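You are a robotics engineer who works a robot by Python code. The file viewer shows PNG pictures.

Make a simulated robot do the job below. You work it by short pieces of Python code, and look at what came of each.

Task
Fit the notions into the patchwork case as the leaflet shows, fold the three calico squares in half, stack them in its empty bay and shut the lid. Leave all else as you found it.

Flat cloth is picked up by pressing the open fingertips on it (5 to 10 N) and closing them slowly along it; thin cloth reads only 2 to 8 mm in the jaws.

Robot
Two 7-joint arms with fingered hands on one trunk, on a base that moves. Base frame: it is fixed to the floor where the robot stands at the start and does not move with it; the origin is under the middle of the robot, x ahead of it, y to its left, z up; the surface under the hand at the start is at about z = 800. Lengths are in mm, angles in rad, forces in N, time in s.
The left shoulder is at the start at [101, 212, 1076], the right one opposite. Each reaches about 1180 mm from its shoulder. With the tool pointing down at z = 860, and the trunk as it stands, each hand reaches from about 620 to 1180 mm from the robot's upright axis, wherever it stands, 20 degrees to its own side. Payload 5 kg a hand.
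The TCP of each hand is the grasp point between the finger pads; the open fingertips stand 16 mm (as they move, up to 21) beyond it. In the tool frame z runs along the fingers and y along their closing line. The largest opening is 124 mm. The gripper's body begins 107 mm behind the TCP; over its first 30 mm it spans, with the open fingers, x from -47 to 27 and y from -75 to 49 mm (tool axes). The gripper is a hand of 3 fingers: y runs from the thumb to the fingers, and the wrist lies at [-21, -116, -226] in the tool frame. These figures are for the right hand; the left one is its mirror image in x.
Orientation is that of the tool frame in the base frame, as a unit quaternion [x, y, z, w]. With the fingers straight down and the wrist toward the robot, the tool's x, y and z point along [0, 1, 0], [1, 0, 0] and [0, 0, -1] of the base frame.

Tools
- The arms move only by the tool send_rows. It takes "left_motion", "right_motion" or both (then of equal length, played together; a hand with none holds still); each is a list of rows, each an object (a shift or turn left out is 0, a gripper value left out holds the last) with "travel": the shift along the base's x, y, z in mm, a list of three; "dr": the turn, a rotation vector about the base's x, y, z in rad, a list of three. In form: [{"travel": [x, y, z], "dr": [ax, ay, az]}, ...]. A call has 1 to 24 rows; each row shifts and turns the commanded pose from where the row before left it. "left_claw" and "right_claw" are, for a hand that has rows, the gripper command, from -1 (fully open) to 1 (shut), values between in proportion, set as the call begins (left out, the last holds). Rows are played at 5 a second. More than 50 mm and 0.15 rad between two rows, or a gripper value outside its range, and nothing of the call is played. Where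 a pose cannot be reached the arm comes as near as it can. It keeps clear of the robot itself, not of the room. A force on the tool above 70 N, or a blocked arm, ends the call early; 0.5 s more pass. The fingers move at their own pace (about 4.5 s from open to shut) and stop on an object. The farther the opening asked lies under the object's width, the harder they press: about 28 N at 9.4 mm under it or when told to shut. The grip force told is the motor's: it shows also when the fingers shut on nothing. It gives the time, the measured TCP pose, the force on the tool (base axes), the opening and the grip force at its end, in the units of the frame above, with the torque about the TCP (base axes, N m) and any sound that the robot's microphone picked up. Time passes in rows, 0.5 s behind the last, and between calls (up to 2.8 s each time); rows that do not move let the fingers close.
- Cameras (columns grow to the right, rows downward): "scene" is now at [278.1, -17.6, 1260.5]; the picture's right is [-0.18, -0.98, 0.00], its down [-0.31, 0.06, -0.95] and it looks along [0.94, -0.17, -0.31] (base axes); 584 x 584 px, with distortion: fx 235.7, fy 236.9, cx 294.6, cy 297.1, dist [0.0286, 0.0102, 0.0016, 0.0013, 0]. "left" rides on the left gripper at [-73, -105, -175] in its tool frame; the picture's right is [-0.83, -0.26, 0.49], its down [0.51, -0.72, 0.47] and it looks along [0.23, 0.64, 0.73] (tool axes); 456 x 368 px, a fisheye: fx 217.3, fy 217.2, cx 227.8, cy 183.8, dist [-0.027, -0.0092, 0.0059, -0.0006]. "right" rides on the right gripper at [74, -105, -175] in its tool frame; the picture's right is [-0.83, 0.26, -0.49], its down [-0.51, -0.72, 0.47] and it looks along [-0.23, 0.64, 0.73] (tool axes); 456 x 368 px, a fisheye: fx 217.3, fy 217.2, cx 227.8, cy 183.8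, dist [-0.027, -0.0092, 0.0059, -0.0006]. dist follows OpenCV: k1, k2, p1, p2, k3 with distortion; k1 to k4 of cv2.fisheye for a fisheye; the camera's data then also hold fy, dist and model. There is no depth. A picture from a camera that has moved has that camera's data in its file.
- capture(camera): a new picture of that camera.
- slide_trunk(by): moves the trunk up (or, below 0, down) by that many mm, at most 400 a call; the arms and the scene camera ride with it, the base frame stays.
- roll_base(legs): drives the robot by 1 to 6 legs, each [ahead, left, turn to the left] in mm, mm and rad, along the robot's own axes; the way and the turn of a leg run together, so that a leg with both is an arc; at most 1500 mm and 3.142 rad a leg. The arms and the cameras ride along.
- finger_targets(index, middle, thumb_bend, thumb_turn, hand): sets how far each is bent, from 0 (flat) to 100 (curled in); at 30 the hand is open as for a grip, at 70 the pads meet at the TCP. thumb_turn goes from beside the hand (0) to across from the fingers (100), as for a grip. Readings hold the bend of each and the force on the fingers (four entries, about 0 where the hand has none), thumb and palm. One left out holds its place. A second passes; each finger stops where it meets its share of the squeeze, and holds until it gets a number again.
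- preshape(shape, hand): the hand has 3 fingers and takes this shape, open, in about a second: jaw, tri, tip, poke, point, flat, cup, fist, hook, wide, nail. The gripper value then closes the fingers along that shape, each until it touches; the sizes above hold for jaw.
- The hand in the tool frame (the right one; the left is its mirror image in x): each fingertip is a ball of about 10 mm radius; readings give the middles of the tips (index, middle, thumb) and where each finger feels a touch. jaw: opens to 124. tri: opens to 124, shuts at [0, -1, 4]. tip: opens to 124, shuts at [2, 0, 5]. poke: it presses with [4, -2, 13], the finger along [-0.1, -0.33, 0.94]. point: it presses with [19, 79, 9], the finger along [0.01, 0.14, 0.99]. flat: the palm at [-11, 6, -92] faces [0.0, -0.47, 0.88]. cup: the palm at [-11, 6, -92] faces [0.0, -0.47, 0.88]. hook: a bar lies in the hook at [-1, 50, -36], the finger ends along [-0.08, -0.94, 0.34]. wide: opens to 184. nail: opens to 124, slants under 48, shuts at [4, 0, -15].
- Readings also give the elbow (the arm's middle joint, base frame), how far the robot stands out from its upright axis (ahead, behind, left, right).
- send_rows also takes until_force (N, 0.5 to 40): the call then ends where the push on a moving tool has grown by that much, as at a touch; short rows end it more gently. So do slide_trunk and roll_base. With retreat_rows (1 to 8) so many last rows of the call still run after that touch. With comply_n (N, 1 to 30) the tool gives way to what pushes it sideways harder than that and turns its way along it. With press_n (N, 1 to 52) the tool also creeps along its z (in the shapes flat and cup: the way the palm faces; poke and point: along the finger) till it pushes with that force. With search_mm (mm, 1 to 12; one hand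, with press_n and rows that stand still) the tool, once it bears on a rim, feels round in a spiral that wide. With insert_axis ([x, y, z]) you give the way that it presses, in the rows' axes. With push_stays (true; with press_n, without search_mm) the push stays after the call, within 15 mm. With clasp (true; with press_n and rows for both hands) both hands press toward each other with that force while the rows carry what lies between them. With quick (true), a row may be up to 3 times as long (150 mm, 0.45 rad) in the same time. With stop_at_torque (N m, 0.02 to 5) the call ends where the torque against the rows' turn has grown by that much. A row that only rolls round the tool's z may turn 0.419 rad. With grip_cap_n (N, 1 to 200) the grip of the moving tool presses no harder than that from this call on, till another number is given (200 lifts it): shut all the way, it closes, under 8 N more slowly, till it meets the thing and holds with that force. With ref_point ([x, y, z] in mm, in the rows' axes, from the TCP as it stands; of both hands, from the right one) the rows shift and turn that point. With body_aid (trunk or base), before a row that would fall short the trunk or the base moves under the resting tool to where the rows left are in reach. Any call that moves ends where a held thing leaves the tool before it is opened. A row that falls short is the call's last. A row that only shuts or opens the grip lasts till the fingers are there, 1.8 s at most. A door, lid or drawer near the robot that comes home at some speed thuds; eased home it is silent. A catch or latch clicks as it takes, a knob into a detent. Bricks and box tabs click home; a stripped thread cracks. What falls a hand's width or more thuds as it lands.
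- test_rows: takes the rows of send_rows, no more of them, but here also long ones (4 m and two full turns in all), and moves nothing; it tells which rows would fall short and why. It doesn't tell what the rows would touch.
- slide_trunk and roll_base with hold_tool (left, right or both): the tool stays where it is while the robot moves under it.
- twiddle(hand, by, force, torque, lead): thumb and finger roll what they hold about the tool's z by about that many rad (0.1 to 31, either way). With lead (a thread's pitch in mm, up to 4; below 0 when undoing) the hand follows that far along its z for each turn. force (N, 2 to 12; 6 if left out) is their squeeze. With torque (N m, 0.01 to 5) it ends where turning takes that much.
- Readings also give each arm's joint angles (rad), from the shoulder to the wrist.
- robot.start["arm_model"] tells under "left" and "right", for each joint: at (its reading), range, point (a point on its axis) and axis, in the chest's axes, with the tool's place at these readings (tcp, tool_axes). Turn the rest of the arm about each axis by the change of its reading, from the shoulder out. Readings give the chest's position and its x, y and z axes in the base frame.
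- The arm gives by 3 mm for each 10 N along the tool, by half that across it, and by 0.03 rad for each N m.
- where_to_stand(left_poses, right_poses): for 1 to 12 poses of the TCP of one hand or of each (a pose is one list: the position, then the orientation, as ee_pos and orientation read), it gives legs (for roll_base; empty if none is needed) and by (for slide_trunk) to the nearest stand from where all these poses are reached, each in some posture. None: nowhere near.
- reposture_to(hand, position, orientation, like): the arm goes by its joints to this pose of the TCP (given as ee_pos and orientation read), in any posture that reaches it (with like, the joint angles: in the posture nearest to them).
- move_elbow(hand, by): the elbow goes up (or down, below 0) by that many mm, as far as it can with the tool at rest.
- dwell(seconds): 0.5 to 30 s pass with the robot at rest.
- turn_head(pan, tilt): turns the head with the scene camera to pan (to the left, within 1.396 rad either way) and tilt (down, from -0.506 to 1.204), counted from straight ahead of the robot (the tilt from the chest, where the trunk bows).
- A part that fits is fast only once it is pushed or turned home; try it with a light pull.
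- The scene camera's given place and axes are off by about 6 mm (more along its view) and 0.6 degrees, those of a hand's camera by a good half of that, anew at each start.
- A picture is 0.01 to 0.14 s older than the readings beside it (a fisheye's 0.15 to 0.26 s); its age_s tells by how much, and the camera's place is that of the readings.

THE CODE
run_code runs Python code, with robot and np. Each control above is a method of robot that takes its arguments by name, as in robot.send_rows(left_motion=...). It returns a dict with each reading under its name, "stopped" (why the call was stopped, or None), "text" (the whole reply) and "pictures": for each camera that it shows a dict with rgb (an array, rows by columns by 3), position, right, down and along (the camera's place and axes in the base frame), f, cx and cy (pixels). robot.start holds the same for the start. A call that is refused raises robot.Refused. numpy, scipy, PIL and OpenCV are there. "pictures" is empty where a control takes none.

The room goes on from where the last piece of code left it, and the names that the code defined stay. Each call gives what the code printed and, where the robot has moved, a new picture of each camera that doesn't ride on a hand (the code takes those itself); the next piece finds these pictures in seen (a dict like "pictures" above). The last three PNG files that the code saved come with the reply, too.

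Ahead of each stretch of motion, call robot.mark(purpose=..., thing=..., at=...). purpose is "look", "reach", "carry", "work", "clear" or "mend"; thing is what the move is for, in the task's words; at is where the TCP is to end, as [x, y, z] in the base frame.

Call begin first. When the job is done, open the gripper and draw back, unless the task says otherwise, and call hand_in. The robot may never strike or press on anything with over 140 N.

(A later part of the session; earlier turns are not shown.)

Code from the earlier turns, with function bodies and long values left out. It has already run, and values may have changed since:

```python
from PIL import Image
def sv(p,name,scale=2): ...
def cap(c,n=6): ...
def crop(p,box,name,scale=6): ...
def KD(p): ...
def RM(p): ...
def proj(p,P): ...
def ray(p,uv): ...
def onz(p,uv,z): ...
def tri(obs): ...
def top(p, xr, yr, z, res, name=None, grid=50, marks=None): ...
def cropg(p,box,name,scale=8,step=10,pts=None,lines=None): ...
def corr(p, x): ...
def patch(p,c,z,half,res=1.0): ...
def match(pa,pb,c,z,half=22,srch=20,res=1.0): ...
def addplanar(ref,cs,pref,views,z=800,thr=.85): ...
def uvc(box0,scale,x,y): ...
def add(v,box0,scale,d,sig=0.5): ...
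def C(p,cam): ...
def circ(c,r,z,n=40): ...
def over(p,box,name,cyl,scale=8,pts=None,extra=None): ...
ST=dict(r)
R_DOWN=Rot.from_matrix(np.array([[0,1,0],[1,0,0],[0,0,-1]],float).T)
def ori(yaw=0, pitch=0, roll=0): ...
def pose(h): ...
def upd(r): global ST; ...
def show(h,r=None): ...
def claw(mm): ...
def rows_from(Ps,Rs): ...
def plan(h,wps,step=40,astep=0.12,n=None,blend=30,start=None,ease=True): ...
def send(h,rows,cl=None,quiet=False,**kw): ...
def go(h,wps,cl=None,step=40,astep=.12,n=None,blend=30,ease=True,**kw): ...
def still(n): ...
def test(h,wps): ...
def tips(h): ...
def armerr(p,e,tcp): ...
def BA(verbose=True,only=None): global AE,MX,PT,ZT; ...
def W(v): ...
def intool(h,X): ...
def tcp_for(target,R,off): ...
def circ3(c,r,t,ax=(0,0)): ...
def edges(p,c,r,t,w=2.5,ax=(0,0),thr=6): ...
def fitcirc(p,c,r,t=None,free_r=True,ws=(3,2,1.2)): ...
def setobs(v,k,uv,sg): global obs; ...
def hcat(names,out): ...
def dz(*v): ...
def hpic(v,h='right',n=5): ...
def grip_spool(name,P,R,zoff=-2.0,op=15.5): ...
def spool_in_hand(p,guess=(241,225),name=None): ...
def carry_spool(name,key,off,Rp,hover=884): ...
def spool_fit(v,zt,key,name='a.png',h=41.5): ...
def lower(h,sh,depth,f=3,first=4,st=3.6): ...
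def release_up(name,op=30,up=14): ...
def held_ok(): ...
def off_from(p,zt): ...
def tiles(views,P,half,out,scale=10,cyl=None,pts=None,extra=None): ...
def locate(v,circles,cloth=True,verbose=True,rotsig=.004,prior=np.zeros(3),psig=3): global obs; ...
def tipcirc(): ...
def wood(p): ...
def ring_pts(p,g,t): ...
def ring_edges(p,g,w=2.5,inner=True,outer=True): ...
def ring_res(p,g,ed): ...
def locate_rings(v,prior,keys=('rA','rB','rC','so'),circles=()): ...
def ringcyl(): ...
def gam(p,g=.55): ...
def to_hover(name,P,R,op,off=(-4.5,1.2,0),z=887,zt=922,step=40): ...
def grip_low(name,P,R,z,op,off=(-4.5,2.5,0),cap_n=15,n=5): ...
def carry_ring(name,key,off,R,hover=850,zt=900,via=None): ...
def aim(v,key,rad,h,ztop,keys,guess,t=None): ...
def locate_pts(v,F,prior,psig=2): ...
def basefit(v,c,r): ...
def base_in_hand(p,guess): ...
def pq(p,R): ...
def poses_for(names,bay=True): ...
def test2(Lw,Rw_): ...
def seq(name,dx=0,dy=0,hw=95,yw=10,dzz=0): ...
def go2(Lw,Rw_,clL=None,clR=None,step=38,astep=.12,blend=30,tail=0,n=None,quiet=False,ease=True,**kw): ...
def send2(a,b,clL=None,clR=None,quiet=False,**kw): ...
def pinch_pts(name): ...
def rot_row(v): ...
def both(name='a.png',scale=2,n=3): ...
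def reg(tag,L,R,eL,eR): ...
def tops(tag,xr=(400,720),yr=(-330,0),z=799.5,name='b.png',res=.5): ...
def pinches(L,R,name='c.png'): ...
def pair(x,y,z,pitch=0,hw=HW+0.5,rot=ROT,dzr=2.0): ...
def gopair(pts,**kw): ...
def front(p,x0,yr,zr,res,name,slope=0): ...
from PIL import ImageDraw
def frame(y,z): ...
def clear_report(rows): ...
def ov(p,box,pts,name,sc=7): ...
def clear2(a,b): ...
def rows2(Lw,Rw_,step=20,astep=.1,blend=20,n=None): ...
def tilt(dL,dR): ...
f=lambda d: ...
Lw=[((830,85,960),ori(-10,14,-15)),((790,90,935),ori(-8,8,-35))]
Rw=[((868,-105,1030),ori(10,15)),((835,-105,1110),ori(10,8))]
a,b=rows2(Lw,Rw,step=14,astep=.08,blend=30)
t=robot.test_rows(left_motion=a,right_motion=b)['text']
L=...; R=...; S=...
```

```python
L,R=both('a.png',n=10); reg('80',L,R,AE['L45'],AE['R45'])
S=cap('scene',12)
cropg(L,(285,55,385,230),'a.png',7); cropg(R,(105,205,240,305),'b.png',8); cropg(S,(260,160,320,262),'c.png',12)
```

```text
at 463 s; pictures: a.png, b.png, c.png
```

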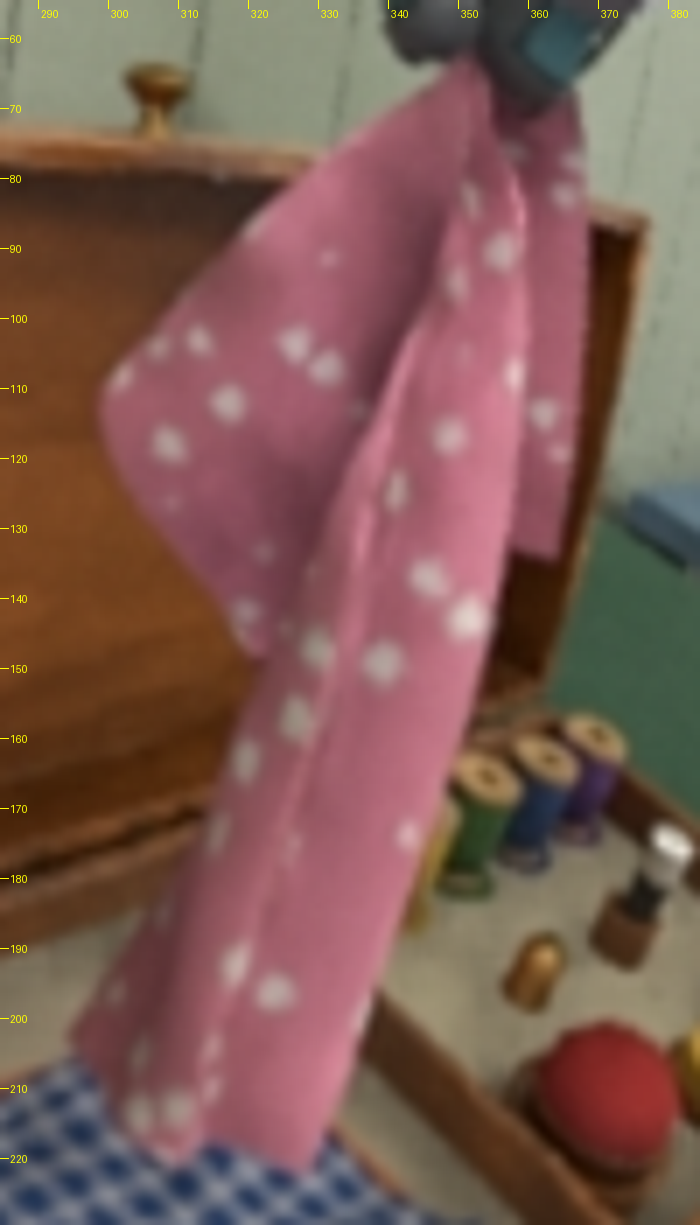

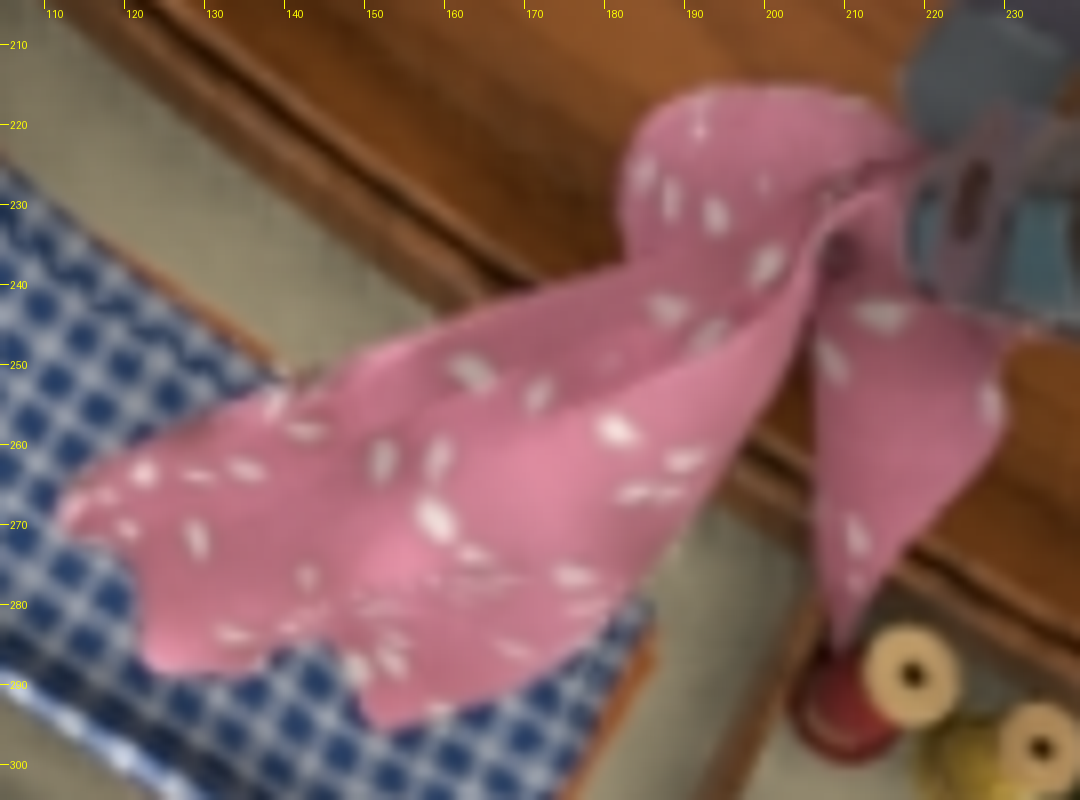

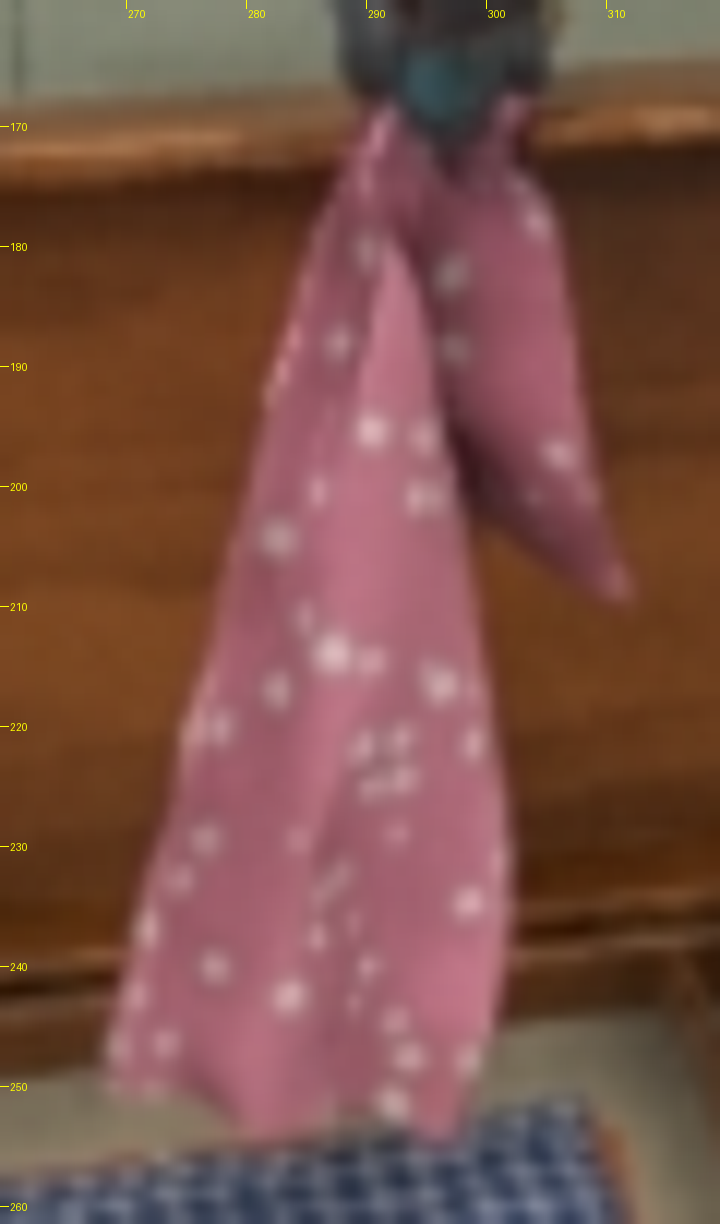

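```python
im=top(W('L54'),(415,690),(255,522),799.5,.25)
I=Image.fromarray(im); d=ImageDraw.Draw(I,'RGBA')
for s_ in range(0,257,16):
    v=(690-(424+s_))/.25; d.line([(0,v),(I.width,v)],fill=(0,0,255,200 if s_==128 else 50)); d.text((2,v-11),str(s_),fill='yellow')
for t_ in range(0,257,32):
    u=(522-(516-t_))/.25; d.line([(u,0),(u,I.height)],fill=(0,0,255,50)); d.text((u+2,2),str(t_),fill='yellow')
I.save('d.png')
```

```text
at 463 s; pictures: d.png
```

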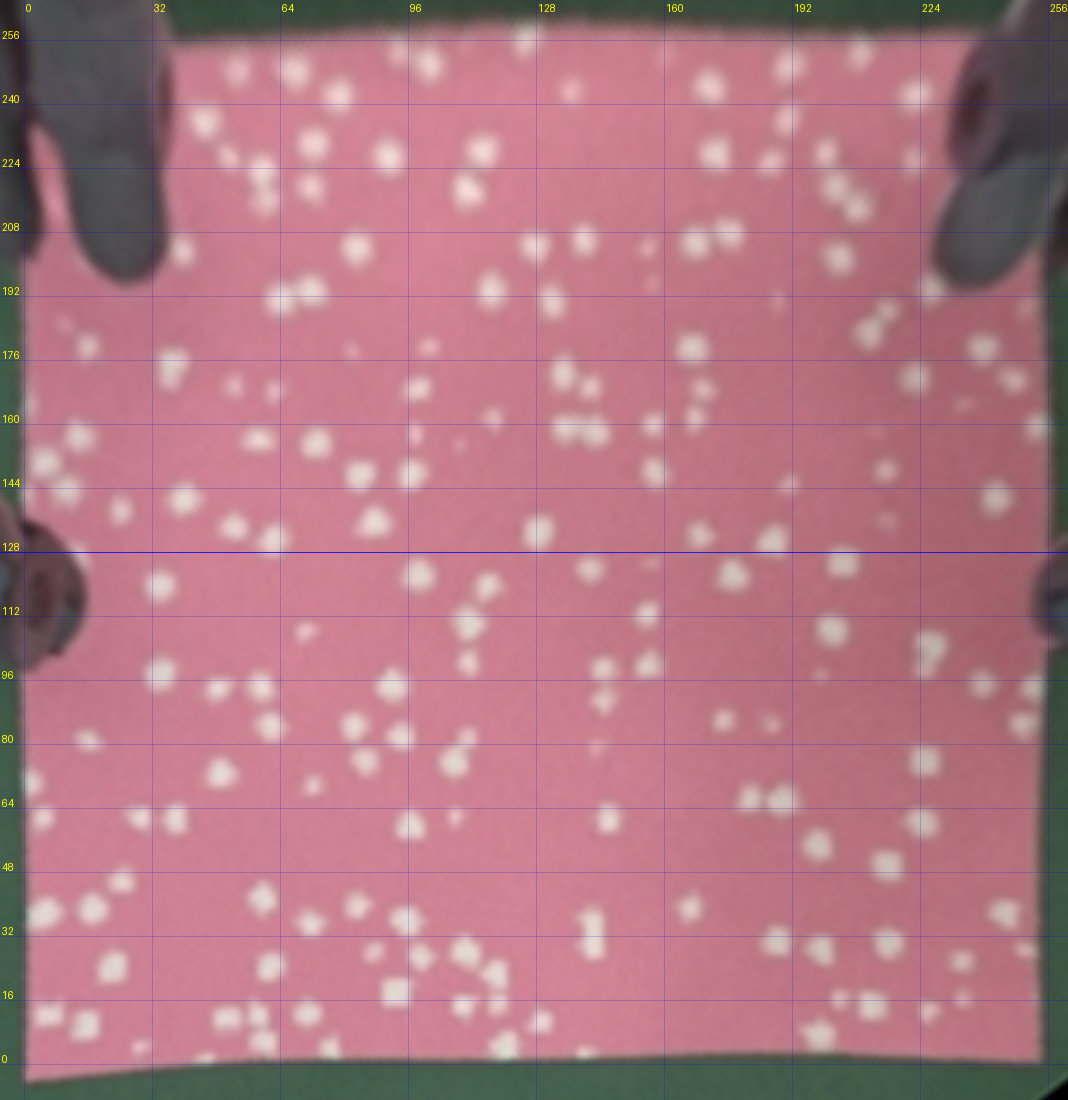

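```python
fL=lambda p:(285+p[0]/7-.5,55+p[1]/7-.5); fR=lambda p:(105+p[0]/8-.5,205+p[1]/8-.5); fS=lambda p:(260+p[0]/12-.5,160+p[1]/12-.5)
D={(141,40):((235,965),(143,472),(148,930)),(138,24):((212,1045),(107,497),(135,995)),(127,13):((210,1085),(127,530),(165,1043)),
(144,11):((178,1110),(72,513),(118,1048)),(120,34):((273,993),(196,540),(215,968)),(98,34):((365,1010),(230,633),(290,997)),
(122,99):((382,663),(383,460),(277,690)),(148,84):((297,718),(275,403),(192,728)),(133,128):((395,490),(473,373),(278,538)),(108,71):((407,835),(308,577),(298,840)),(110,111):((467,620),(437,522),(333,655))}
X3={}
for k,(l,r_,s_) in D.items():
    X,e_=tri([(W('L80'),fL(l)),(W('R80'),fR(r_)),(C(S,'s'),fS(s_))]); X3[k]=X; print(k,X.round(1),[np.abs(v).max() for v in e_])
for name,uv in dict(far_sil=(70,1040),d157=(138,1050),d179=(115,993),d175=(163,912),nose_bottom=(175,1160)).items():
    print(name,[onz(W('L80'),fL(uv),z).round(0) for z in (870,880,890,900)])
print(W('L80')['position'])
```

```text
(141, 40) [788.4 -31.3 942.9] [np.float64(0.4), np.float64(0.4), np.float64(0.2)]
(138, 24) [783.6 -27.3 929.1] [np.float64(0.4), np.float64(0.3), np.float64(0.1)]
(127, 13) [784.4 -33.3 915.1] [np.float64(0.7), np.float64(0.3), np.float64(0.2)]
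(144, 11) [780.3 -22.2 917.1] [np.float64(1.1), np.float64(1.0), np.float64(0.1)]
(120, 34) [787.5 -46.  931.7] [np.float64(0.4), np.float64(0.4), np.float64(0.2)]
(98, 34) [776.2 -61.7 930.7] [np.float64(0.7), np.float64(0.5), np.float64(0.3)]
(122, 99) [802.4 -64.4 990.8] [np.float64(0.3), np.float64(0.3), np.float64(0.1)]
(148, 84) [802.3 -44.8 983. ] [np.float64(0.7), np.float64(0.6), np.float64(0.3)]
(133, 128) [ 812.1  -66.9 1019.9] [np.float64(0.4), np.float64(0.4), np.float64(0.1)]
(108, 71) [785.5 -66.1 964.5] [np.float64(0.4), np.float64(0.3), np.float64(0.1)]
(110, 111) [ 794.9  -76.2 1002.2] [np.float64(0.4), np.float64(0.4), np.float64(0.1)]
far_sil [array([840., -54., 870.]), array([833., -45., 880.]), array([825., -37., 890.]), array([818., -28., 900.])]
d157 [array([830., -68., 870.]), array([823., -58., 880.]), array([817., -49., 890.]), array([810., -40., 900.])]
d179 [array([849., -75., 870.]), array([841., -65., 880.]), array([833., -56., 890.]), array([825., -46., 900.])]
d175 [array([ 868., -107.,  870.]), array([860., -97., 880.]), array([851., -86., 890.]), array([843., -75., 900.])]
nose_bottom [array([799., -54., 870.]), array([794., -45., 880.]), array([788., -37., 890.]), array([782., -28., 900.])]
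[ 666.87  148.46 1104.82]
at 463 s; pictures: none, as the robot has not moved
```

```python
RG=frame((0.78,0.62,0.0),(0.58,-0.72,-0.38)); fz=RG.as_matrix()[:,2]
N32=np.array([786.5,-27.5,936.5]); G=N32+10*fz-AE['L45'][:3]; print(G)
print(test('left',[(G-50*fz,RG),(G,RG)])['text'][:120])
robot.mark(purpose='mend',thing='pink calico square (regrip its crease)',at=[float(v) for v in G.round()])
rows=plan('left',[(G-50*fz,RG)],16,.1,None,30)+still(2)
r=send('left',rows,cl=claw(38)); print(ST['left_elbow']); show('right')
L,R=both('a.png',n=5); reg('81',L,R,AE['L45'],AE['R45'])
T=tips('left'); pL=np.array(pose('left')[0]); e=AE['L81'][:3]
pts=[(x,1,'red') for x in X3.values()]+[(t+e,10,'yellow') for t in T]+[(t+e+(G-pL),10,'cyan') for t in T]+[(N32,2,'lime')]
ov(W('L81'),(190,130,330,290),pts,'/tmp/a.bmp',6); ov(W('R81'),(50,200,190,340),pts,'/tmp/b.bmp',6); hcat(['/tmp/a.bmp','/tmp/b.bmp'],'b.png')
```

```text
[792.3 -36.9 932.7]
every row is in reach
left fingertips at the last pose, as now bent (base frame): [[822.0, -23.0, 939.0], [816.0, -16.0, 916.0], [769.0, -60.0, 931.0]]
every row is in reach
left fingertips at the last pose, as now bent (base frame): [[822.0, -23.0, 939.0], [816.0, -16.0,
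[left] t=465.9 p=[766.1  13.5 953. ] yaw/pitch/roll=[ 33.36   2.32 -64.25] F=[-0.2, -0.2, 0.0] T=[-0.01, -0.05, 0.05] open=37.7 grip=0.1 ff=[0.1, 0.1, 0.0, 0.0, 0.0, 0.1] stopped=stopped in row 12 (left hand): the arm was blocked; the commanded pose is now the measured one
   > left joints allow a turn about the tool's z of: [5.934, -1.571]
   > the left forearm leant on something, up to 22 N
   > stops so far: 1
   > stopped in row 12 (left hand): the arm was blocked; the commanded pose is now the measured one
[306.9, 414.9, 796.8]
[right] t=465.9 p=[ 834.1 -105.5 1110.9] yaw/pitch/roll=[9.99 8.08 0.19] F=[-0.2, -0.3, -0.1] T=[0.01, -0.03, 0.02] open=0.0 grip=18.1 ff=[0.0, 0.0, 0.0, 0.0, 0.1, 0.0] stopped=stopped in row 12 (left hand): the arm was blocked; the commanded pose is now the measured one
at 466 s; pictures: scene, a.png, b.png
```

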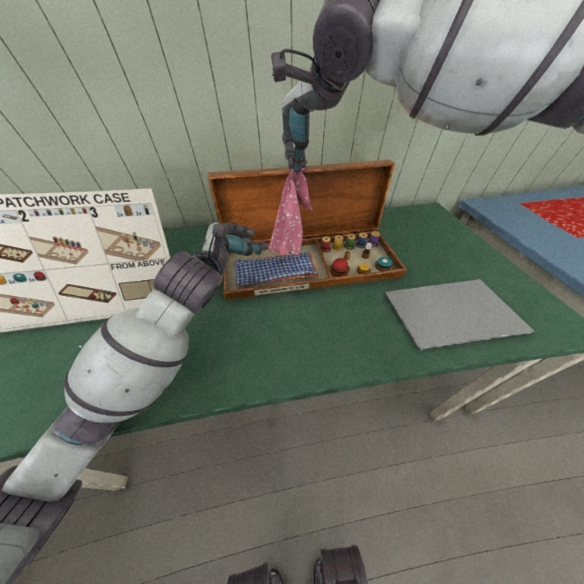

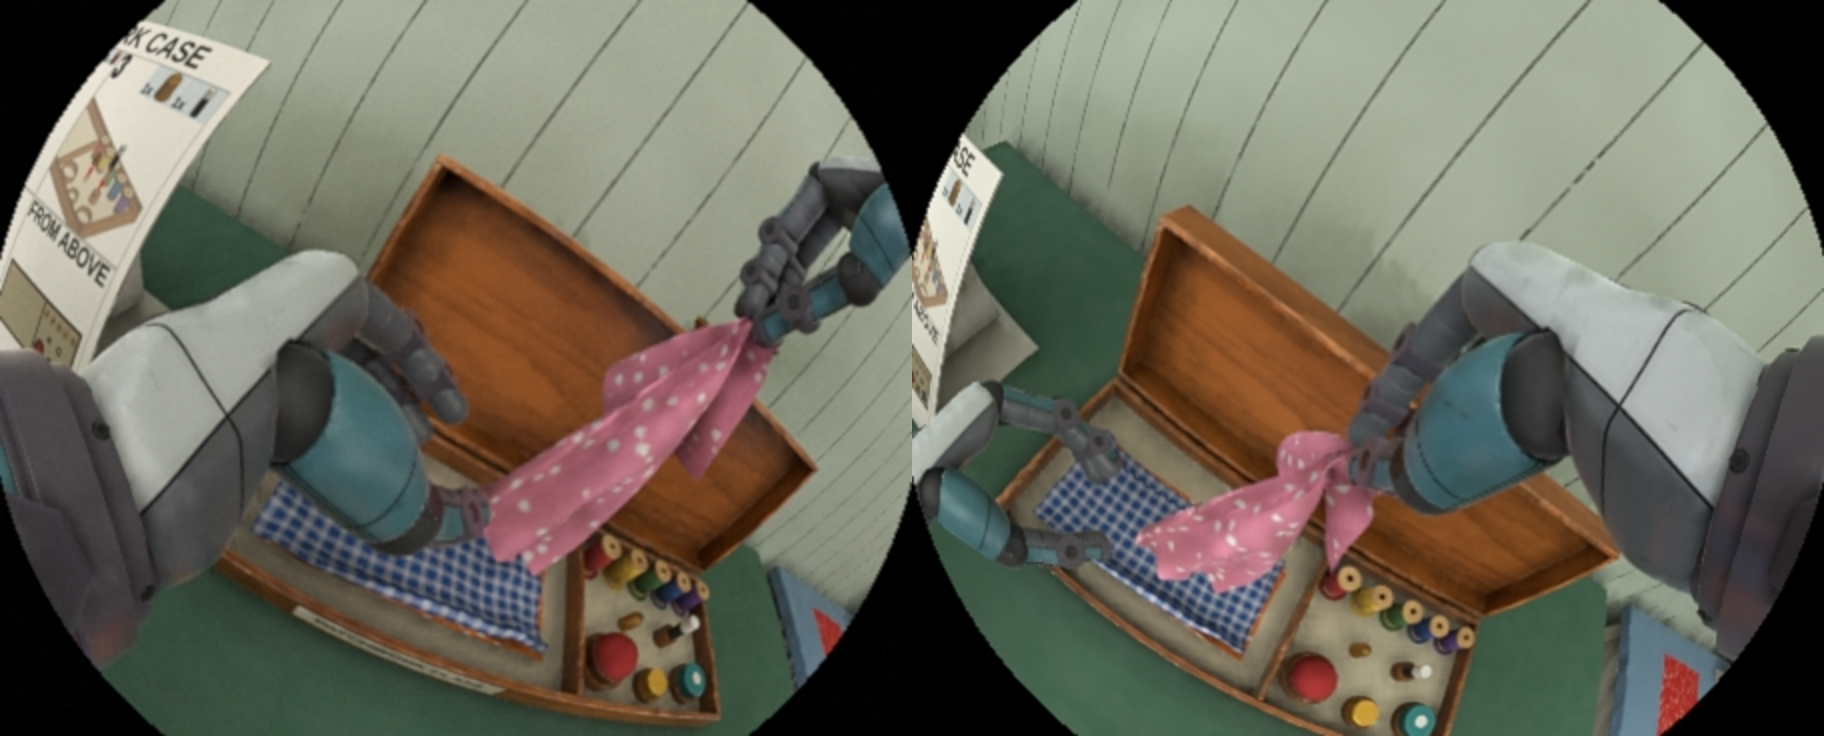

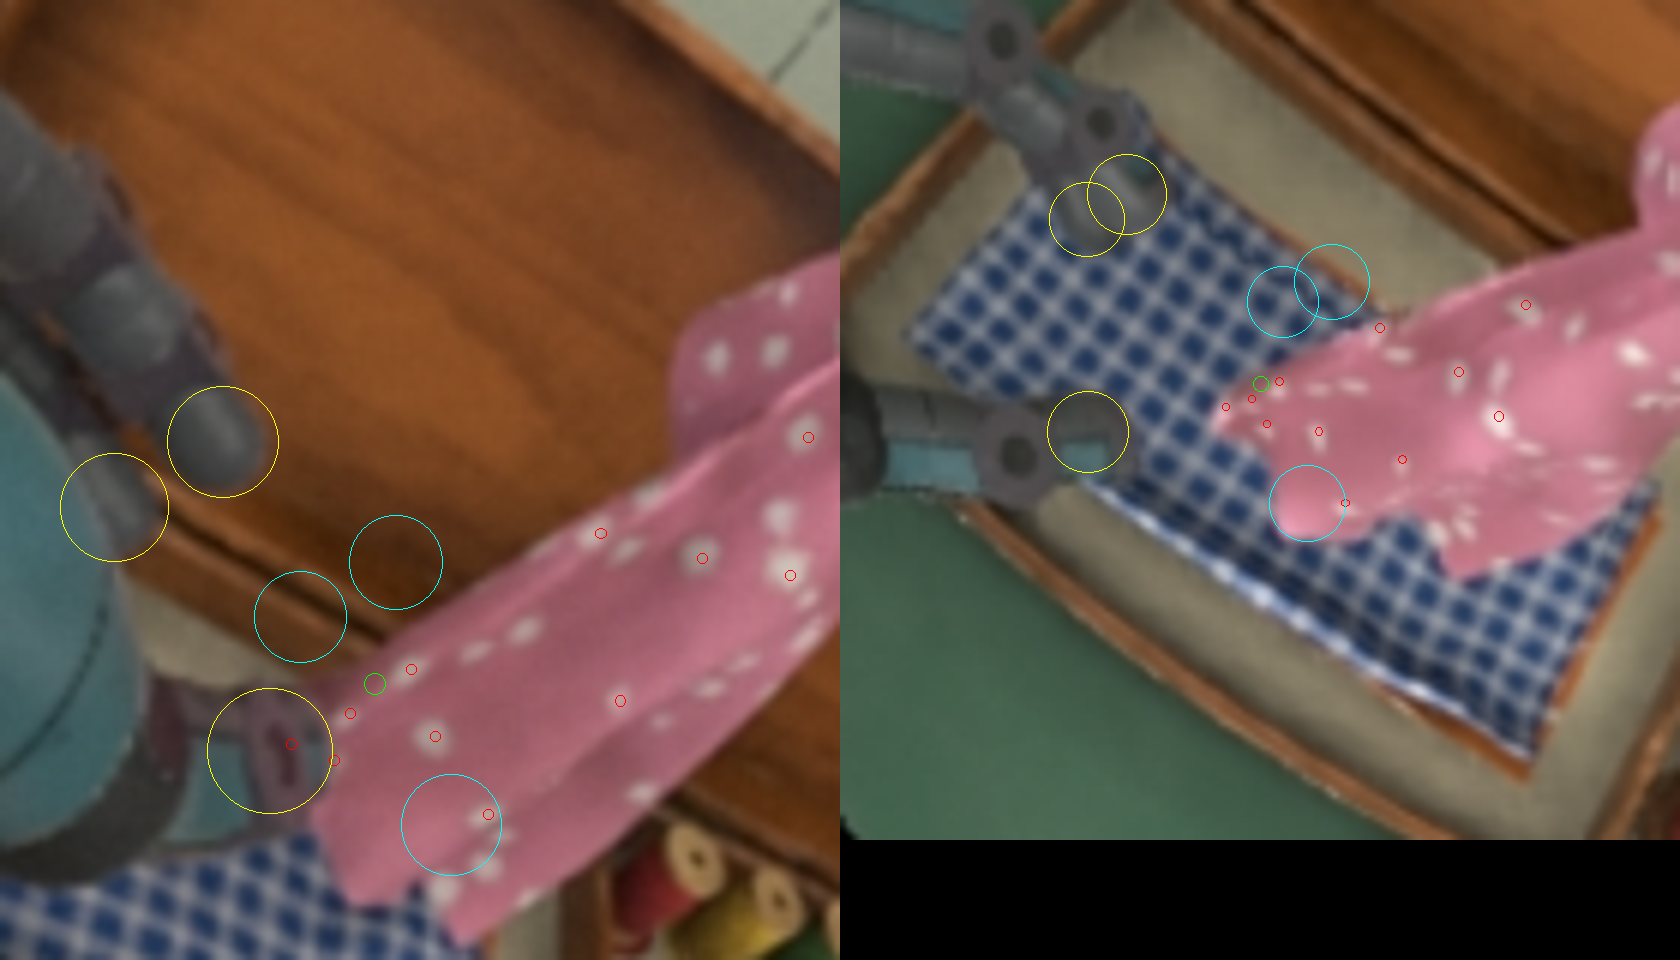

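```python
import inspect
robot.mark(purpose='mend',thing='left arm off the table edge',at=[float(v) for v in pose('left')[0]])
r=upd(robot.move_elbow(hand='left',by=150)); show('left',r); show('right'); print(ST['left_elbow'],ST['right_elbow'],ST['left_joints'] if 'left_joints' in ST else [k for k in ST if 'joint' in k])
L,R=both('a.png')
```

```text
[left] t=468.2 p=[766.4  13.2 952.3] yaw/pitch/roll=[ 33.25   2.33 -64.13] F=[-0.4, -0.3, -0.5] T=[-0.04, -0.11, 0.09] open=37.7 grip=0.1 ff=[0.0, 0.1, 0.1, 0.0, 0.1, 0.0] stopped=None
   > the left forearm leant on something, up to 8 N
   > stops so far: 1
[right] t=468.2 p=[ 834.6 -105.1 1110.4] yaw/pitch/roll=[9.99 7.92 0.2 ] F=[-0.2, -0.3, 0.0] T=[0.01, -0.04, 0.02] open=0.0 grip=17.6 ff=[0.1, 0.1, 0.0, 0.0, 0.0, 0.0] stopped=None
[373.0, 524.1, 948.0] [450.9, -513.0, 1236.8] ['left_joint angles', 'right_joint angles', "right joints allow a turn about the tool's z of", "left joints allow a turn about the tool's z of"]
at 468 s; pictures: scene, a.png
```

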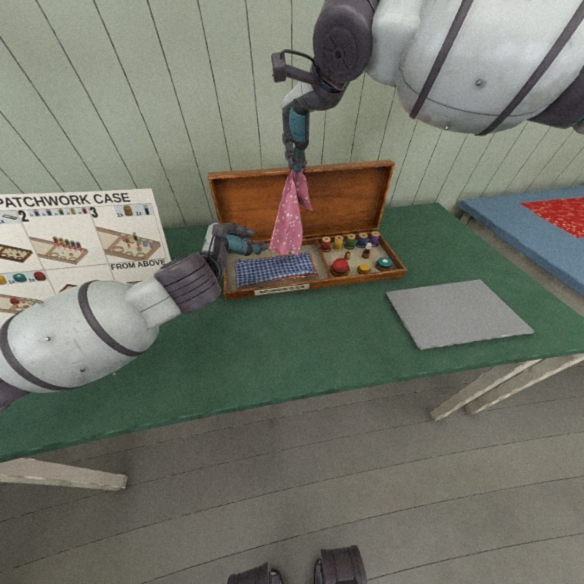

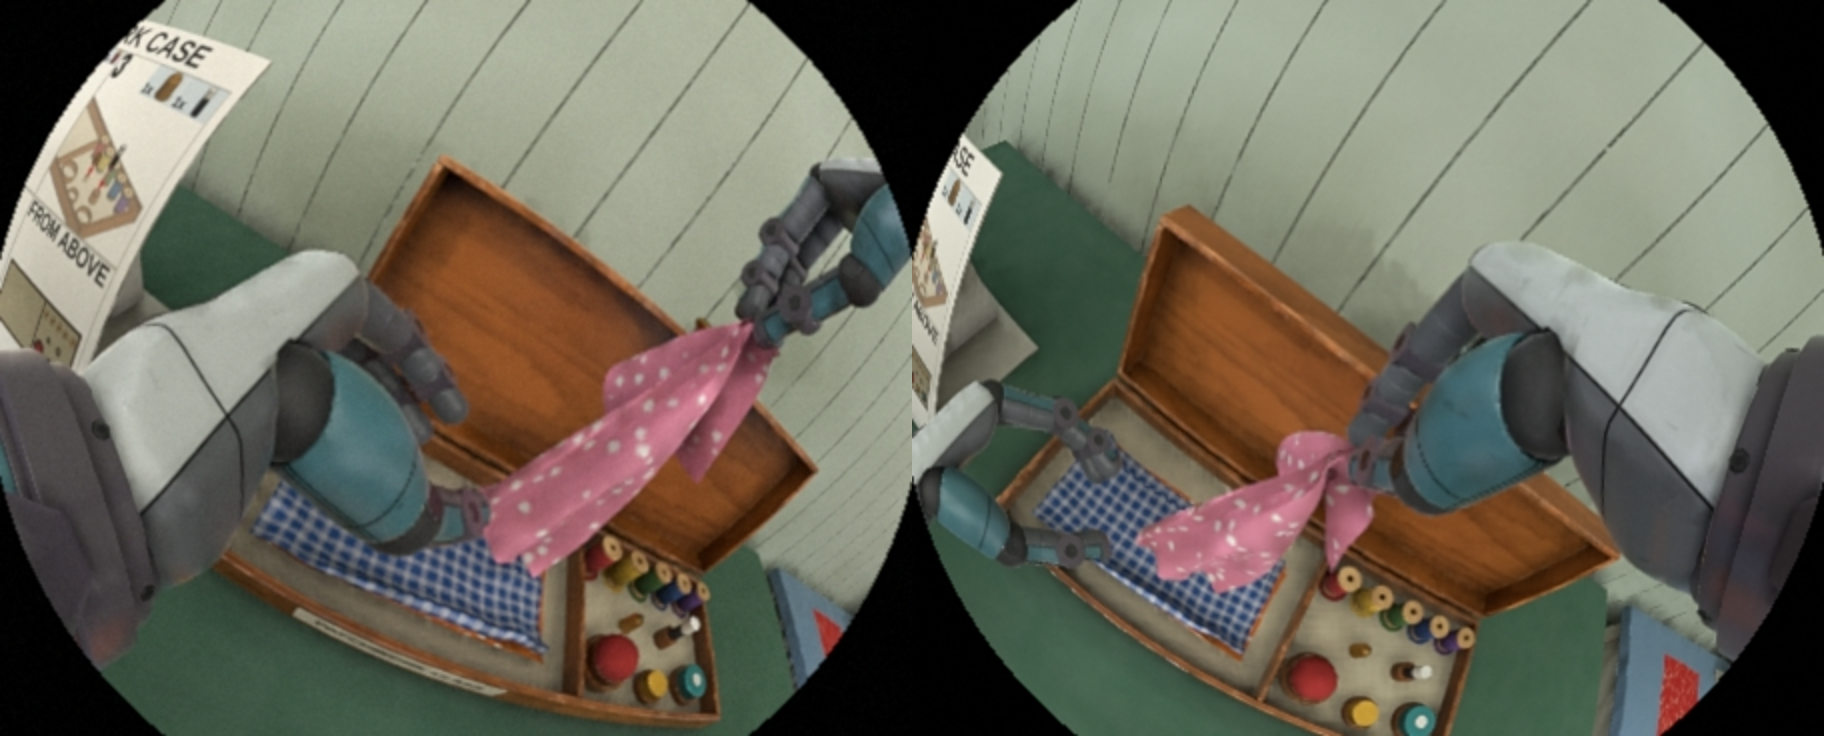

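```python
reg('q1',L,R,AE['L45'],AE['R45'])
S=cap('scene',4); Sc=C(S,'s')
print(G,fz,N32,(RG*R_DOWN.inv()).as_euler('ZYX',degrees=True))
tl=np.array(ST['left_fingertips'],float); print(tl)
T=G+RG.apply(tl)
pts=[(N32,2,'yellow')]+[(t,10,'cyan') for t in T]+[(t,10,'lime') for t in tips('left')]+[(G,2,'red')]
ov(W('Lq1'),(180,150,400,320),pts,'/tmp/a.bmp',sc=4); ov(W('Rq1'),(30,170,250,340),pts,'/tmp/b.bmp',sc=4); hcat(['/tmp/a.bmp','/tmp/b.bmp'],'b.png')
ov(Sc,(200,150,340,300),pts,'c.png',sc=6)
p,Rl=pose('left'); print('wrist',p+Rl.apply([21,-116,-226]), 'wrist at G',G+RG.apply([21,-116,-226]),ST['left_joint angles'])
test('left',[(G-30*fz,RG),(G,RG)])
```

```text
[792.3 -36.9 932.7] [ 0.58 -0.72 -0.38] [786.5 -27.5 936.5] [ 38.8   -0.13 -67.66]
[[ -8.6  28.9   5.3]
 [ 15.6  28.1   4.9]
 [  0.4 -29.3   4.5]]
wrist [ 550.24  125.61 1027.22] wrist at G [565.8   59.45 998.92] [1.426, 0.775, -1.101, 2.166, 0.08, -1.075, 2.372]
every row is in reach
left fingertips at the last pose, as now bent (base frame): [[820.0, -24.0, 938.0], [813.0, -18.0, 916.0], [772.0, -57.0, 931.0]]
at 468 s; pictures: scene, b.png, c.png
```

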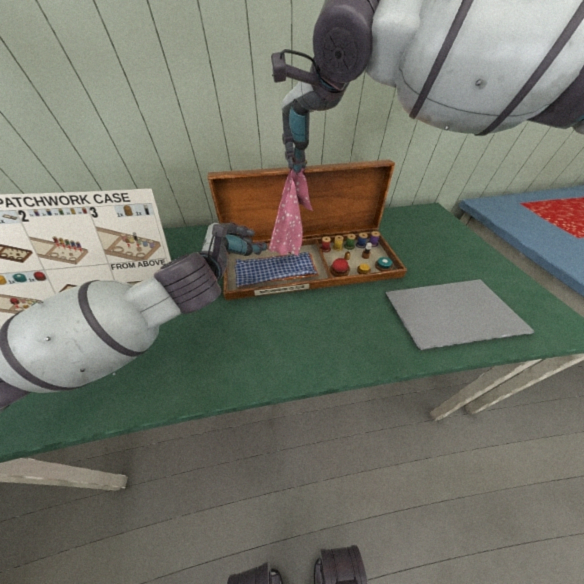

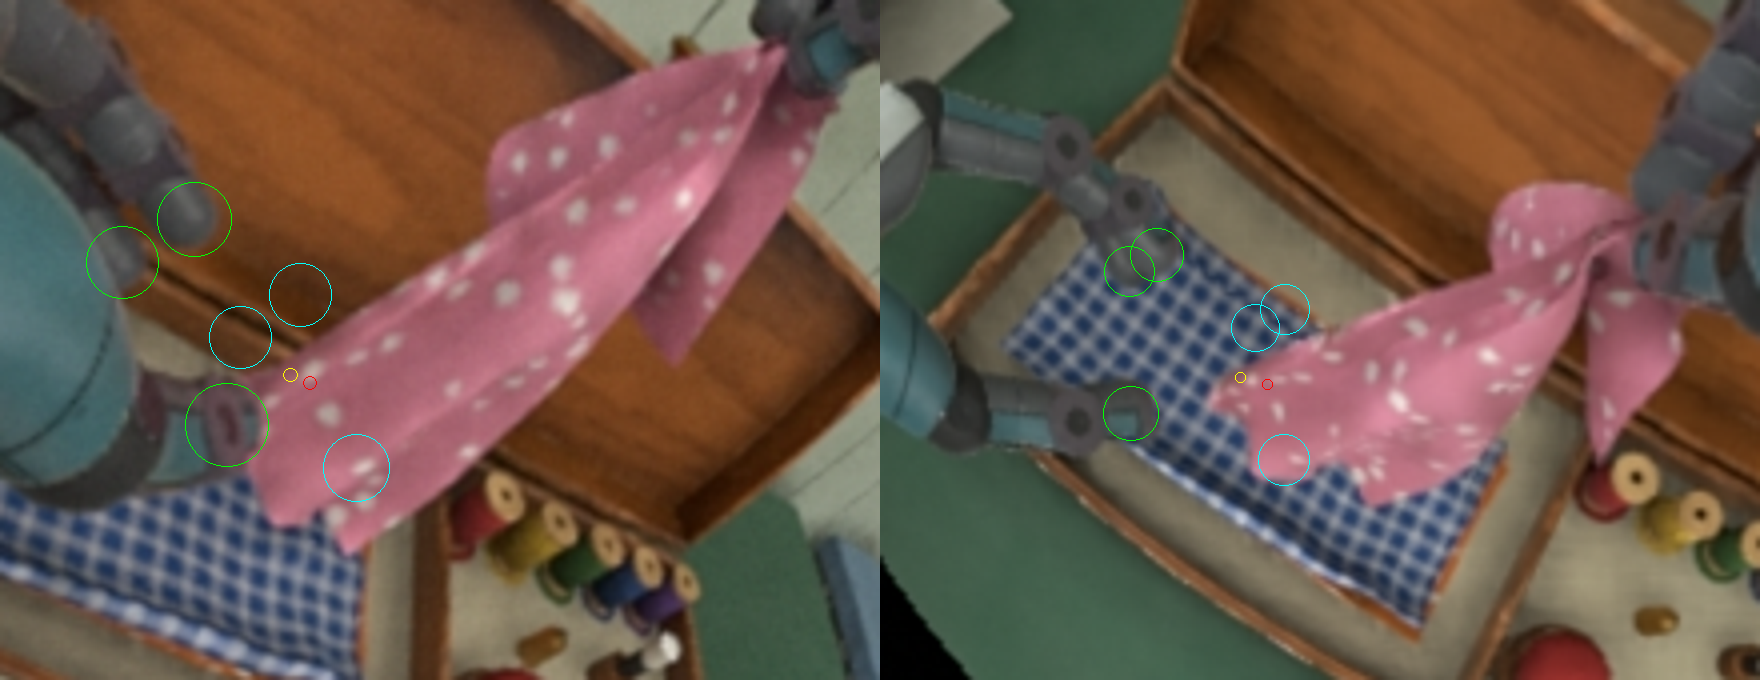

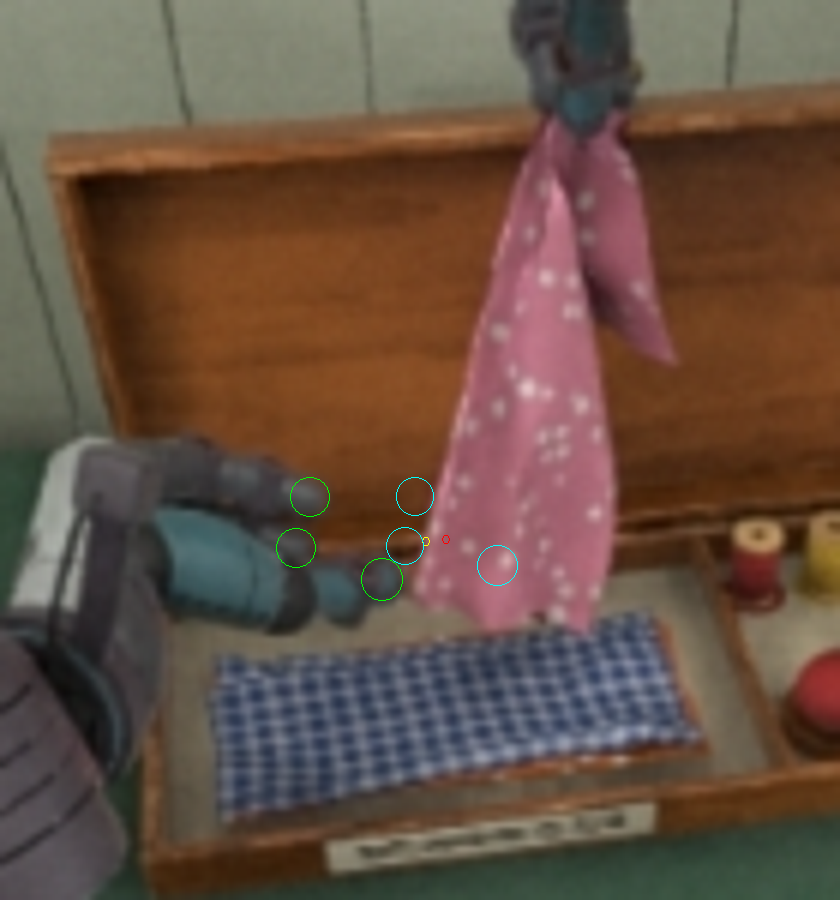

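```python
robot.mark(purpose='reach',thing='pink calico square',at=[float(v) for v in G])
rows=plan('left',[(G-35*fz,RG),(G,RG)],step=14,blend=15)+still(2)
send('left',rows); print(ST['left_elbow'])
L,R=both('a.png'); reg('q2',L,R,AE['L45'],AE['R45'])
S=cap('scene',4); Sc=C(S,'s')
pts=[(t,10,'lime') for t in tips('left')]+[(pose('left')[0],2,'red')]
ov(W('Lq2'),(150,150,370,320),pts,'/tmp/a.bmp',sc=4); ov(W('Rq2'),(30,170,250,340),pts,'/tmp/b.bmp',sc=4); hcat(['/tmp/a.bmp','/tmp/b.bmp'],'b.png')
ov(Sc,(200,150,340,300),pts,'c.png',sc=6)
```

```text
[left] t=469.9 p=[792.5 -37.4 932.9] yaw/pitch/roll=[ 38.55   0.11 -67.68] F=[-0.4, -0.4, 0.0] T=[0.0, -0.04, 0.1] open=37.7 grip=0.0 ff=[0.0, 0.1, 0.0, 0.0, 0.0, 0.0] stopped=None
   > left_mean force: [-0.22, -0.44, -0.13]
   > right_mean force: [-0.25, -0.31, -0.02]
   > left joints allow a turn about the tool's z of: [1.396, -1.745]
   > stops so far: 1
[400.1, 459.9, 907.0]
at 470 s; pictures: scene, a.png, b.png, c.png
```

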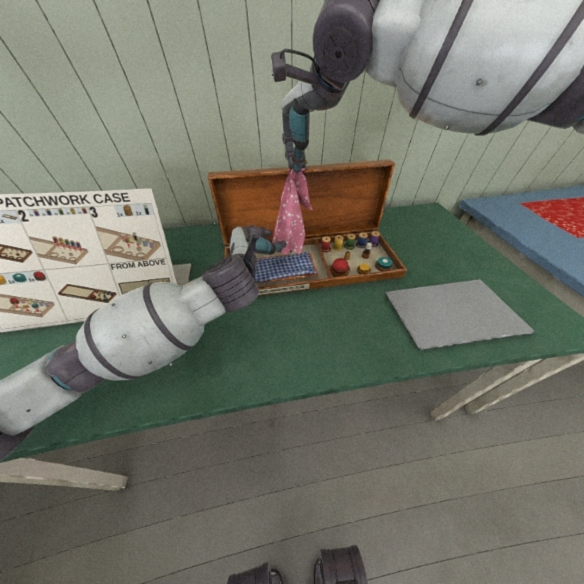

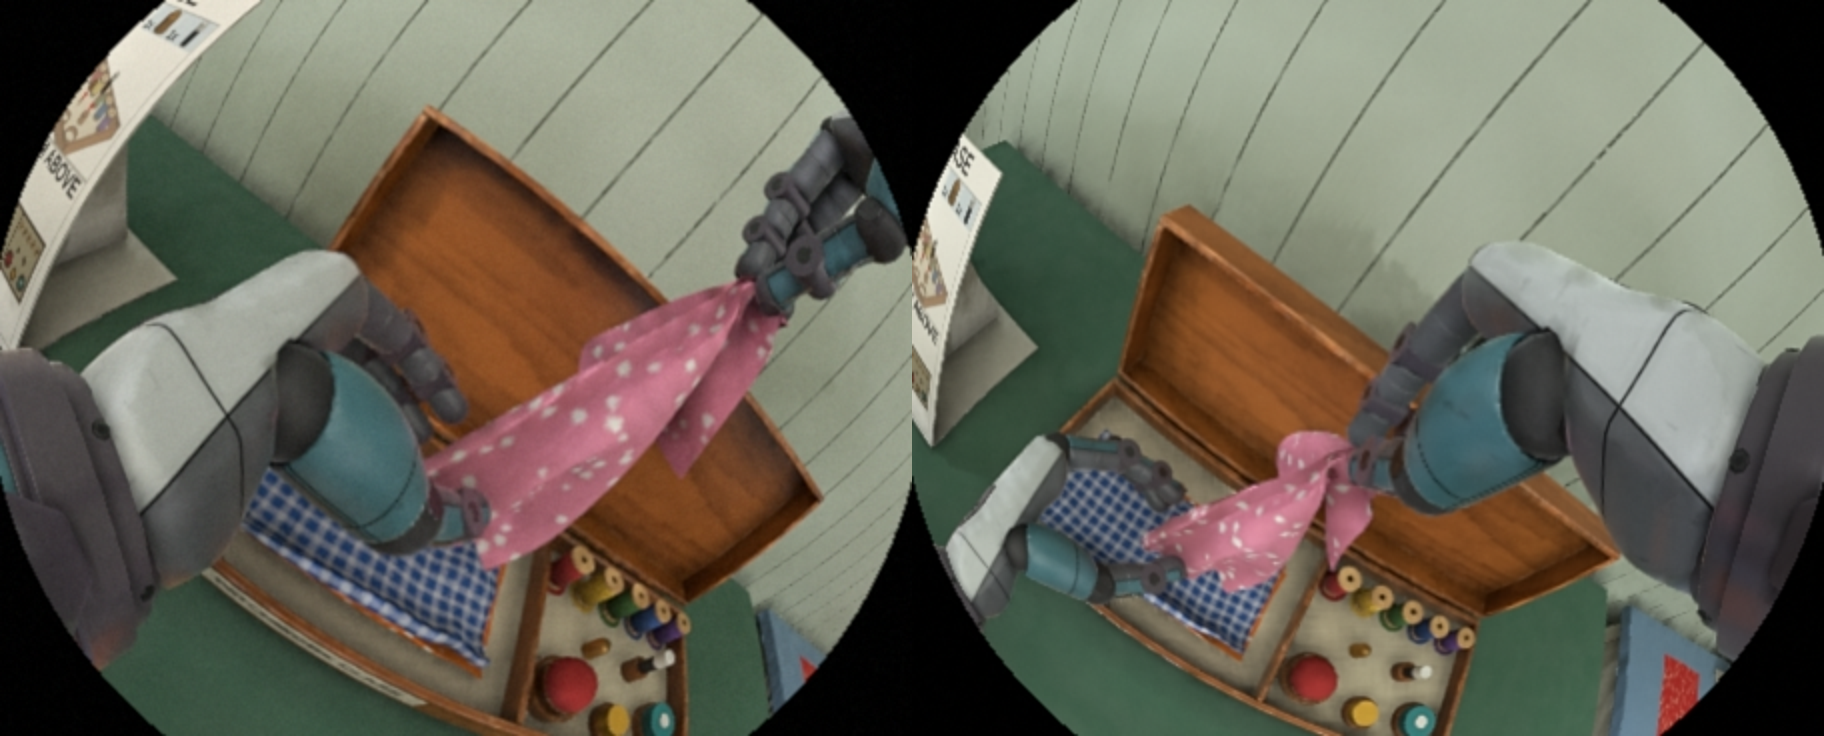

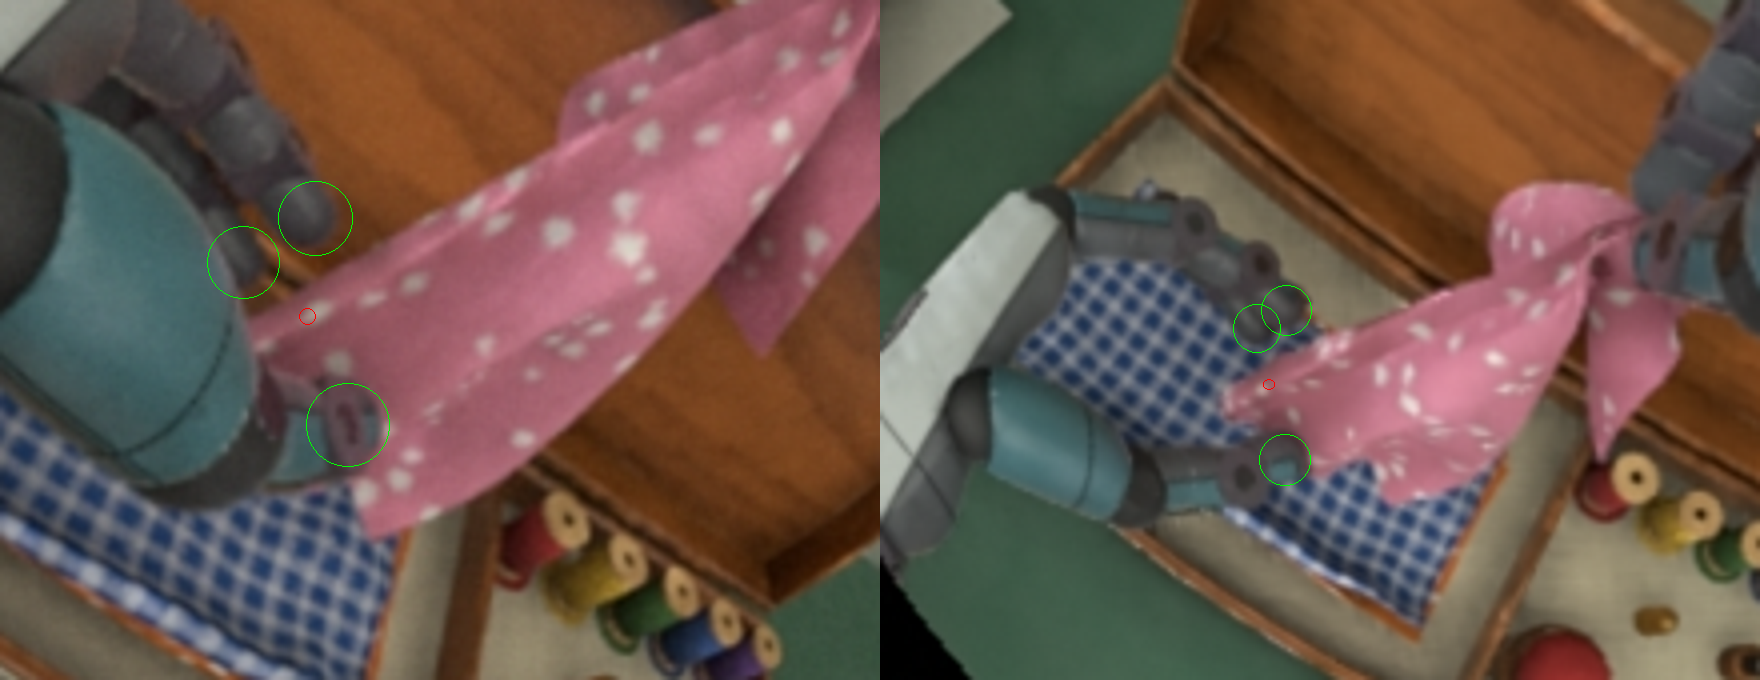

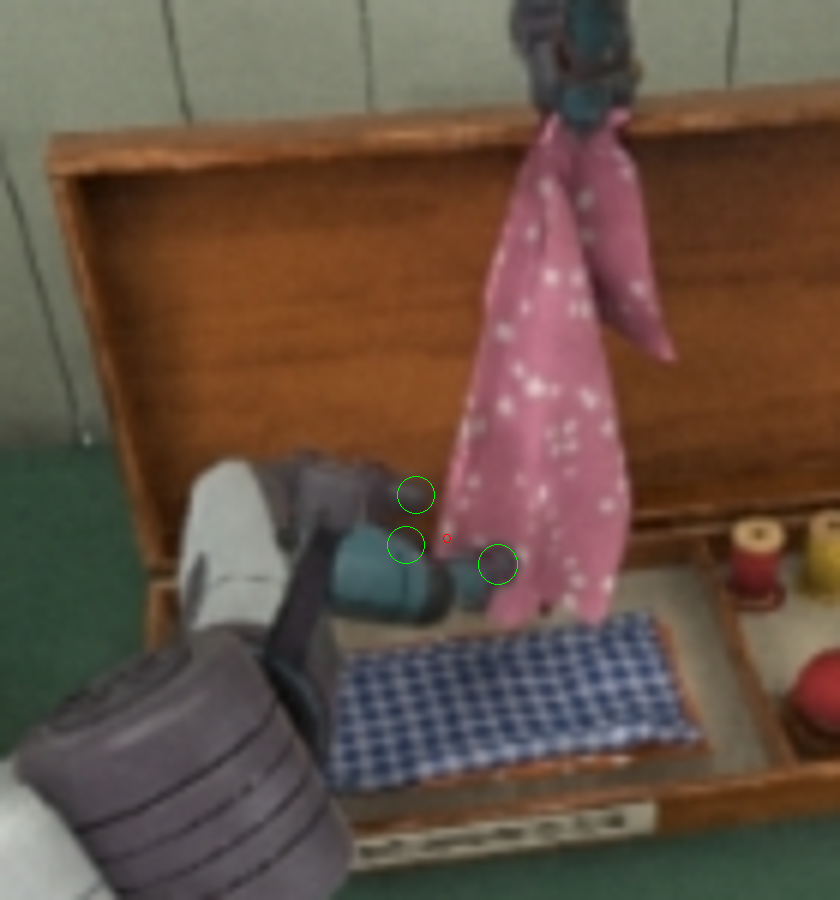

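```python
def pl(p,a,b):
    d1=ray(p,np.array(a,float)); d2=ray(p,np.array(b,float)); n=np.cross(d1,d2); n/=np.linalg.norm(n); return n,n@p['position']
def cv(box,sc,u,v): return (box[0]+u/sc-.5,box[1]+v/sc-.5)
PL=[pl(W('Lq2'),cv((150,150),4,250,318),cv((150,150),4,420,232)),pl(W('Rq2'),cv((30,170),4,350,385),cv((30,170),4,440,338)),pl(Sc,cv((200,150),6,438,545),cv((200,150),6,462,430))]
p,Rl=pose('left')
for idx in ((0,1),(0,2),(1,2)):
  for xt in (-10,0,15):
    ax=Rl.apply([1,0,0]); A=np.array([PL[i][0] for i in idx]+[ax]); b=np.array([PL[i][1] for i in idx]+[ax@p+xt])
    X=np.linalg.solve(A,b); print(idx,X.round(1),Rl.inv().apply(X-p).round(1),np.linalg.cond(A).round(1))
```

```text
(0, 1) [863.6 -56.7 919.4] [-10.   43.6  60.1] 135.8
(0, 1) [829.2 -42.9 921.8] [-0.  25.2 29.4] 135.8
(0, 1) [777.5 -22.3 925.3] [ 15.   -2.3 -16.7] 135.8
(0, 2) [808.7 -38.9 939.1] [-10.   11.7   8.1] 11.6
(0, 2) [809.2 -36.5 929. ] [-0.  13.6 10.4] 11.6
(0, 2) [809.9 -32.8 913.7] [15.  16.4 14. ] 11.6
(1, 2) [813.3 -39.6 937.7] [-10.   14.9  11.7] 10.7
(1, 2) [810.9 -36.7 928.5] [-0.  14.8 11.8] 10.7
(1, 2) [807.2 -32.4 914.6] [15.  14.5 11.8] 10.7
at 470 s; pictures: none, as the robot has not moved
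```

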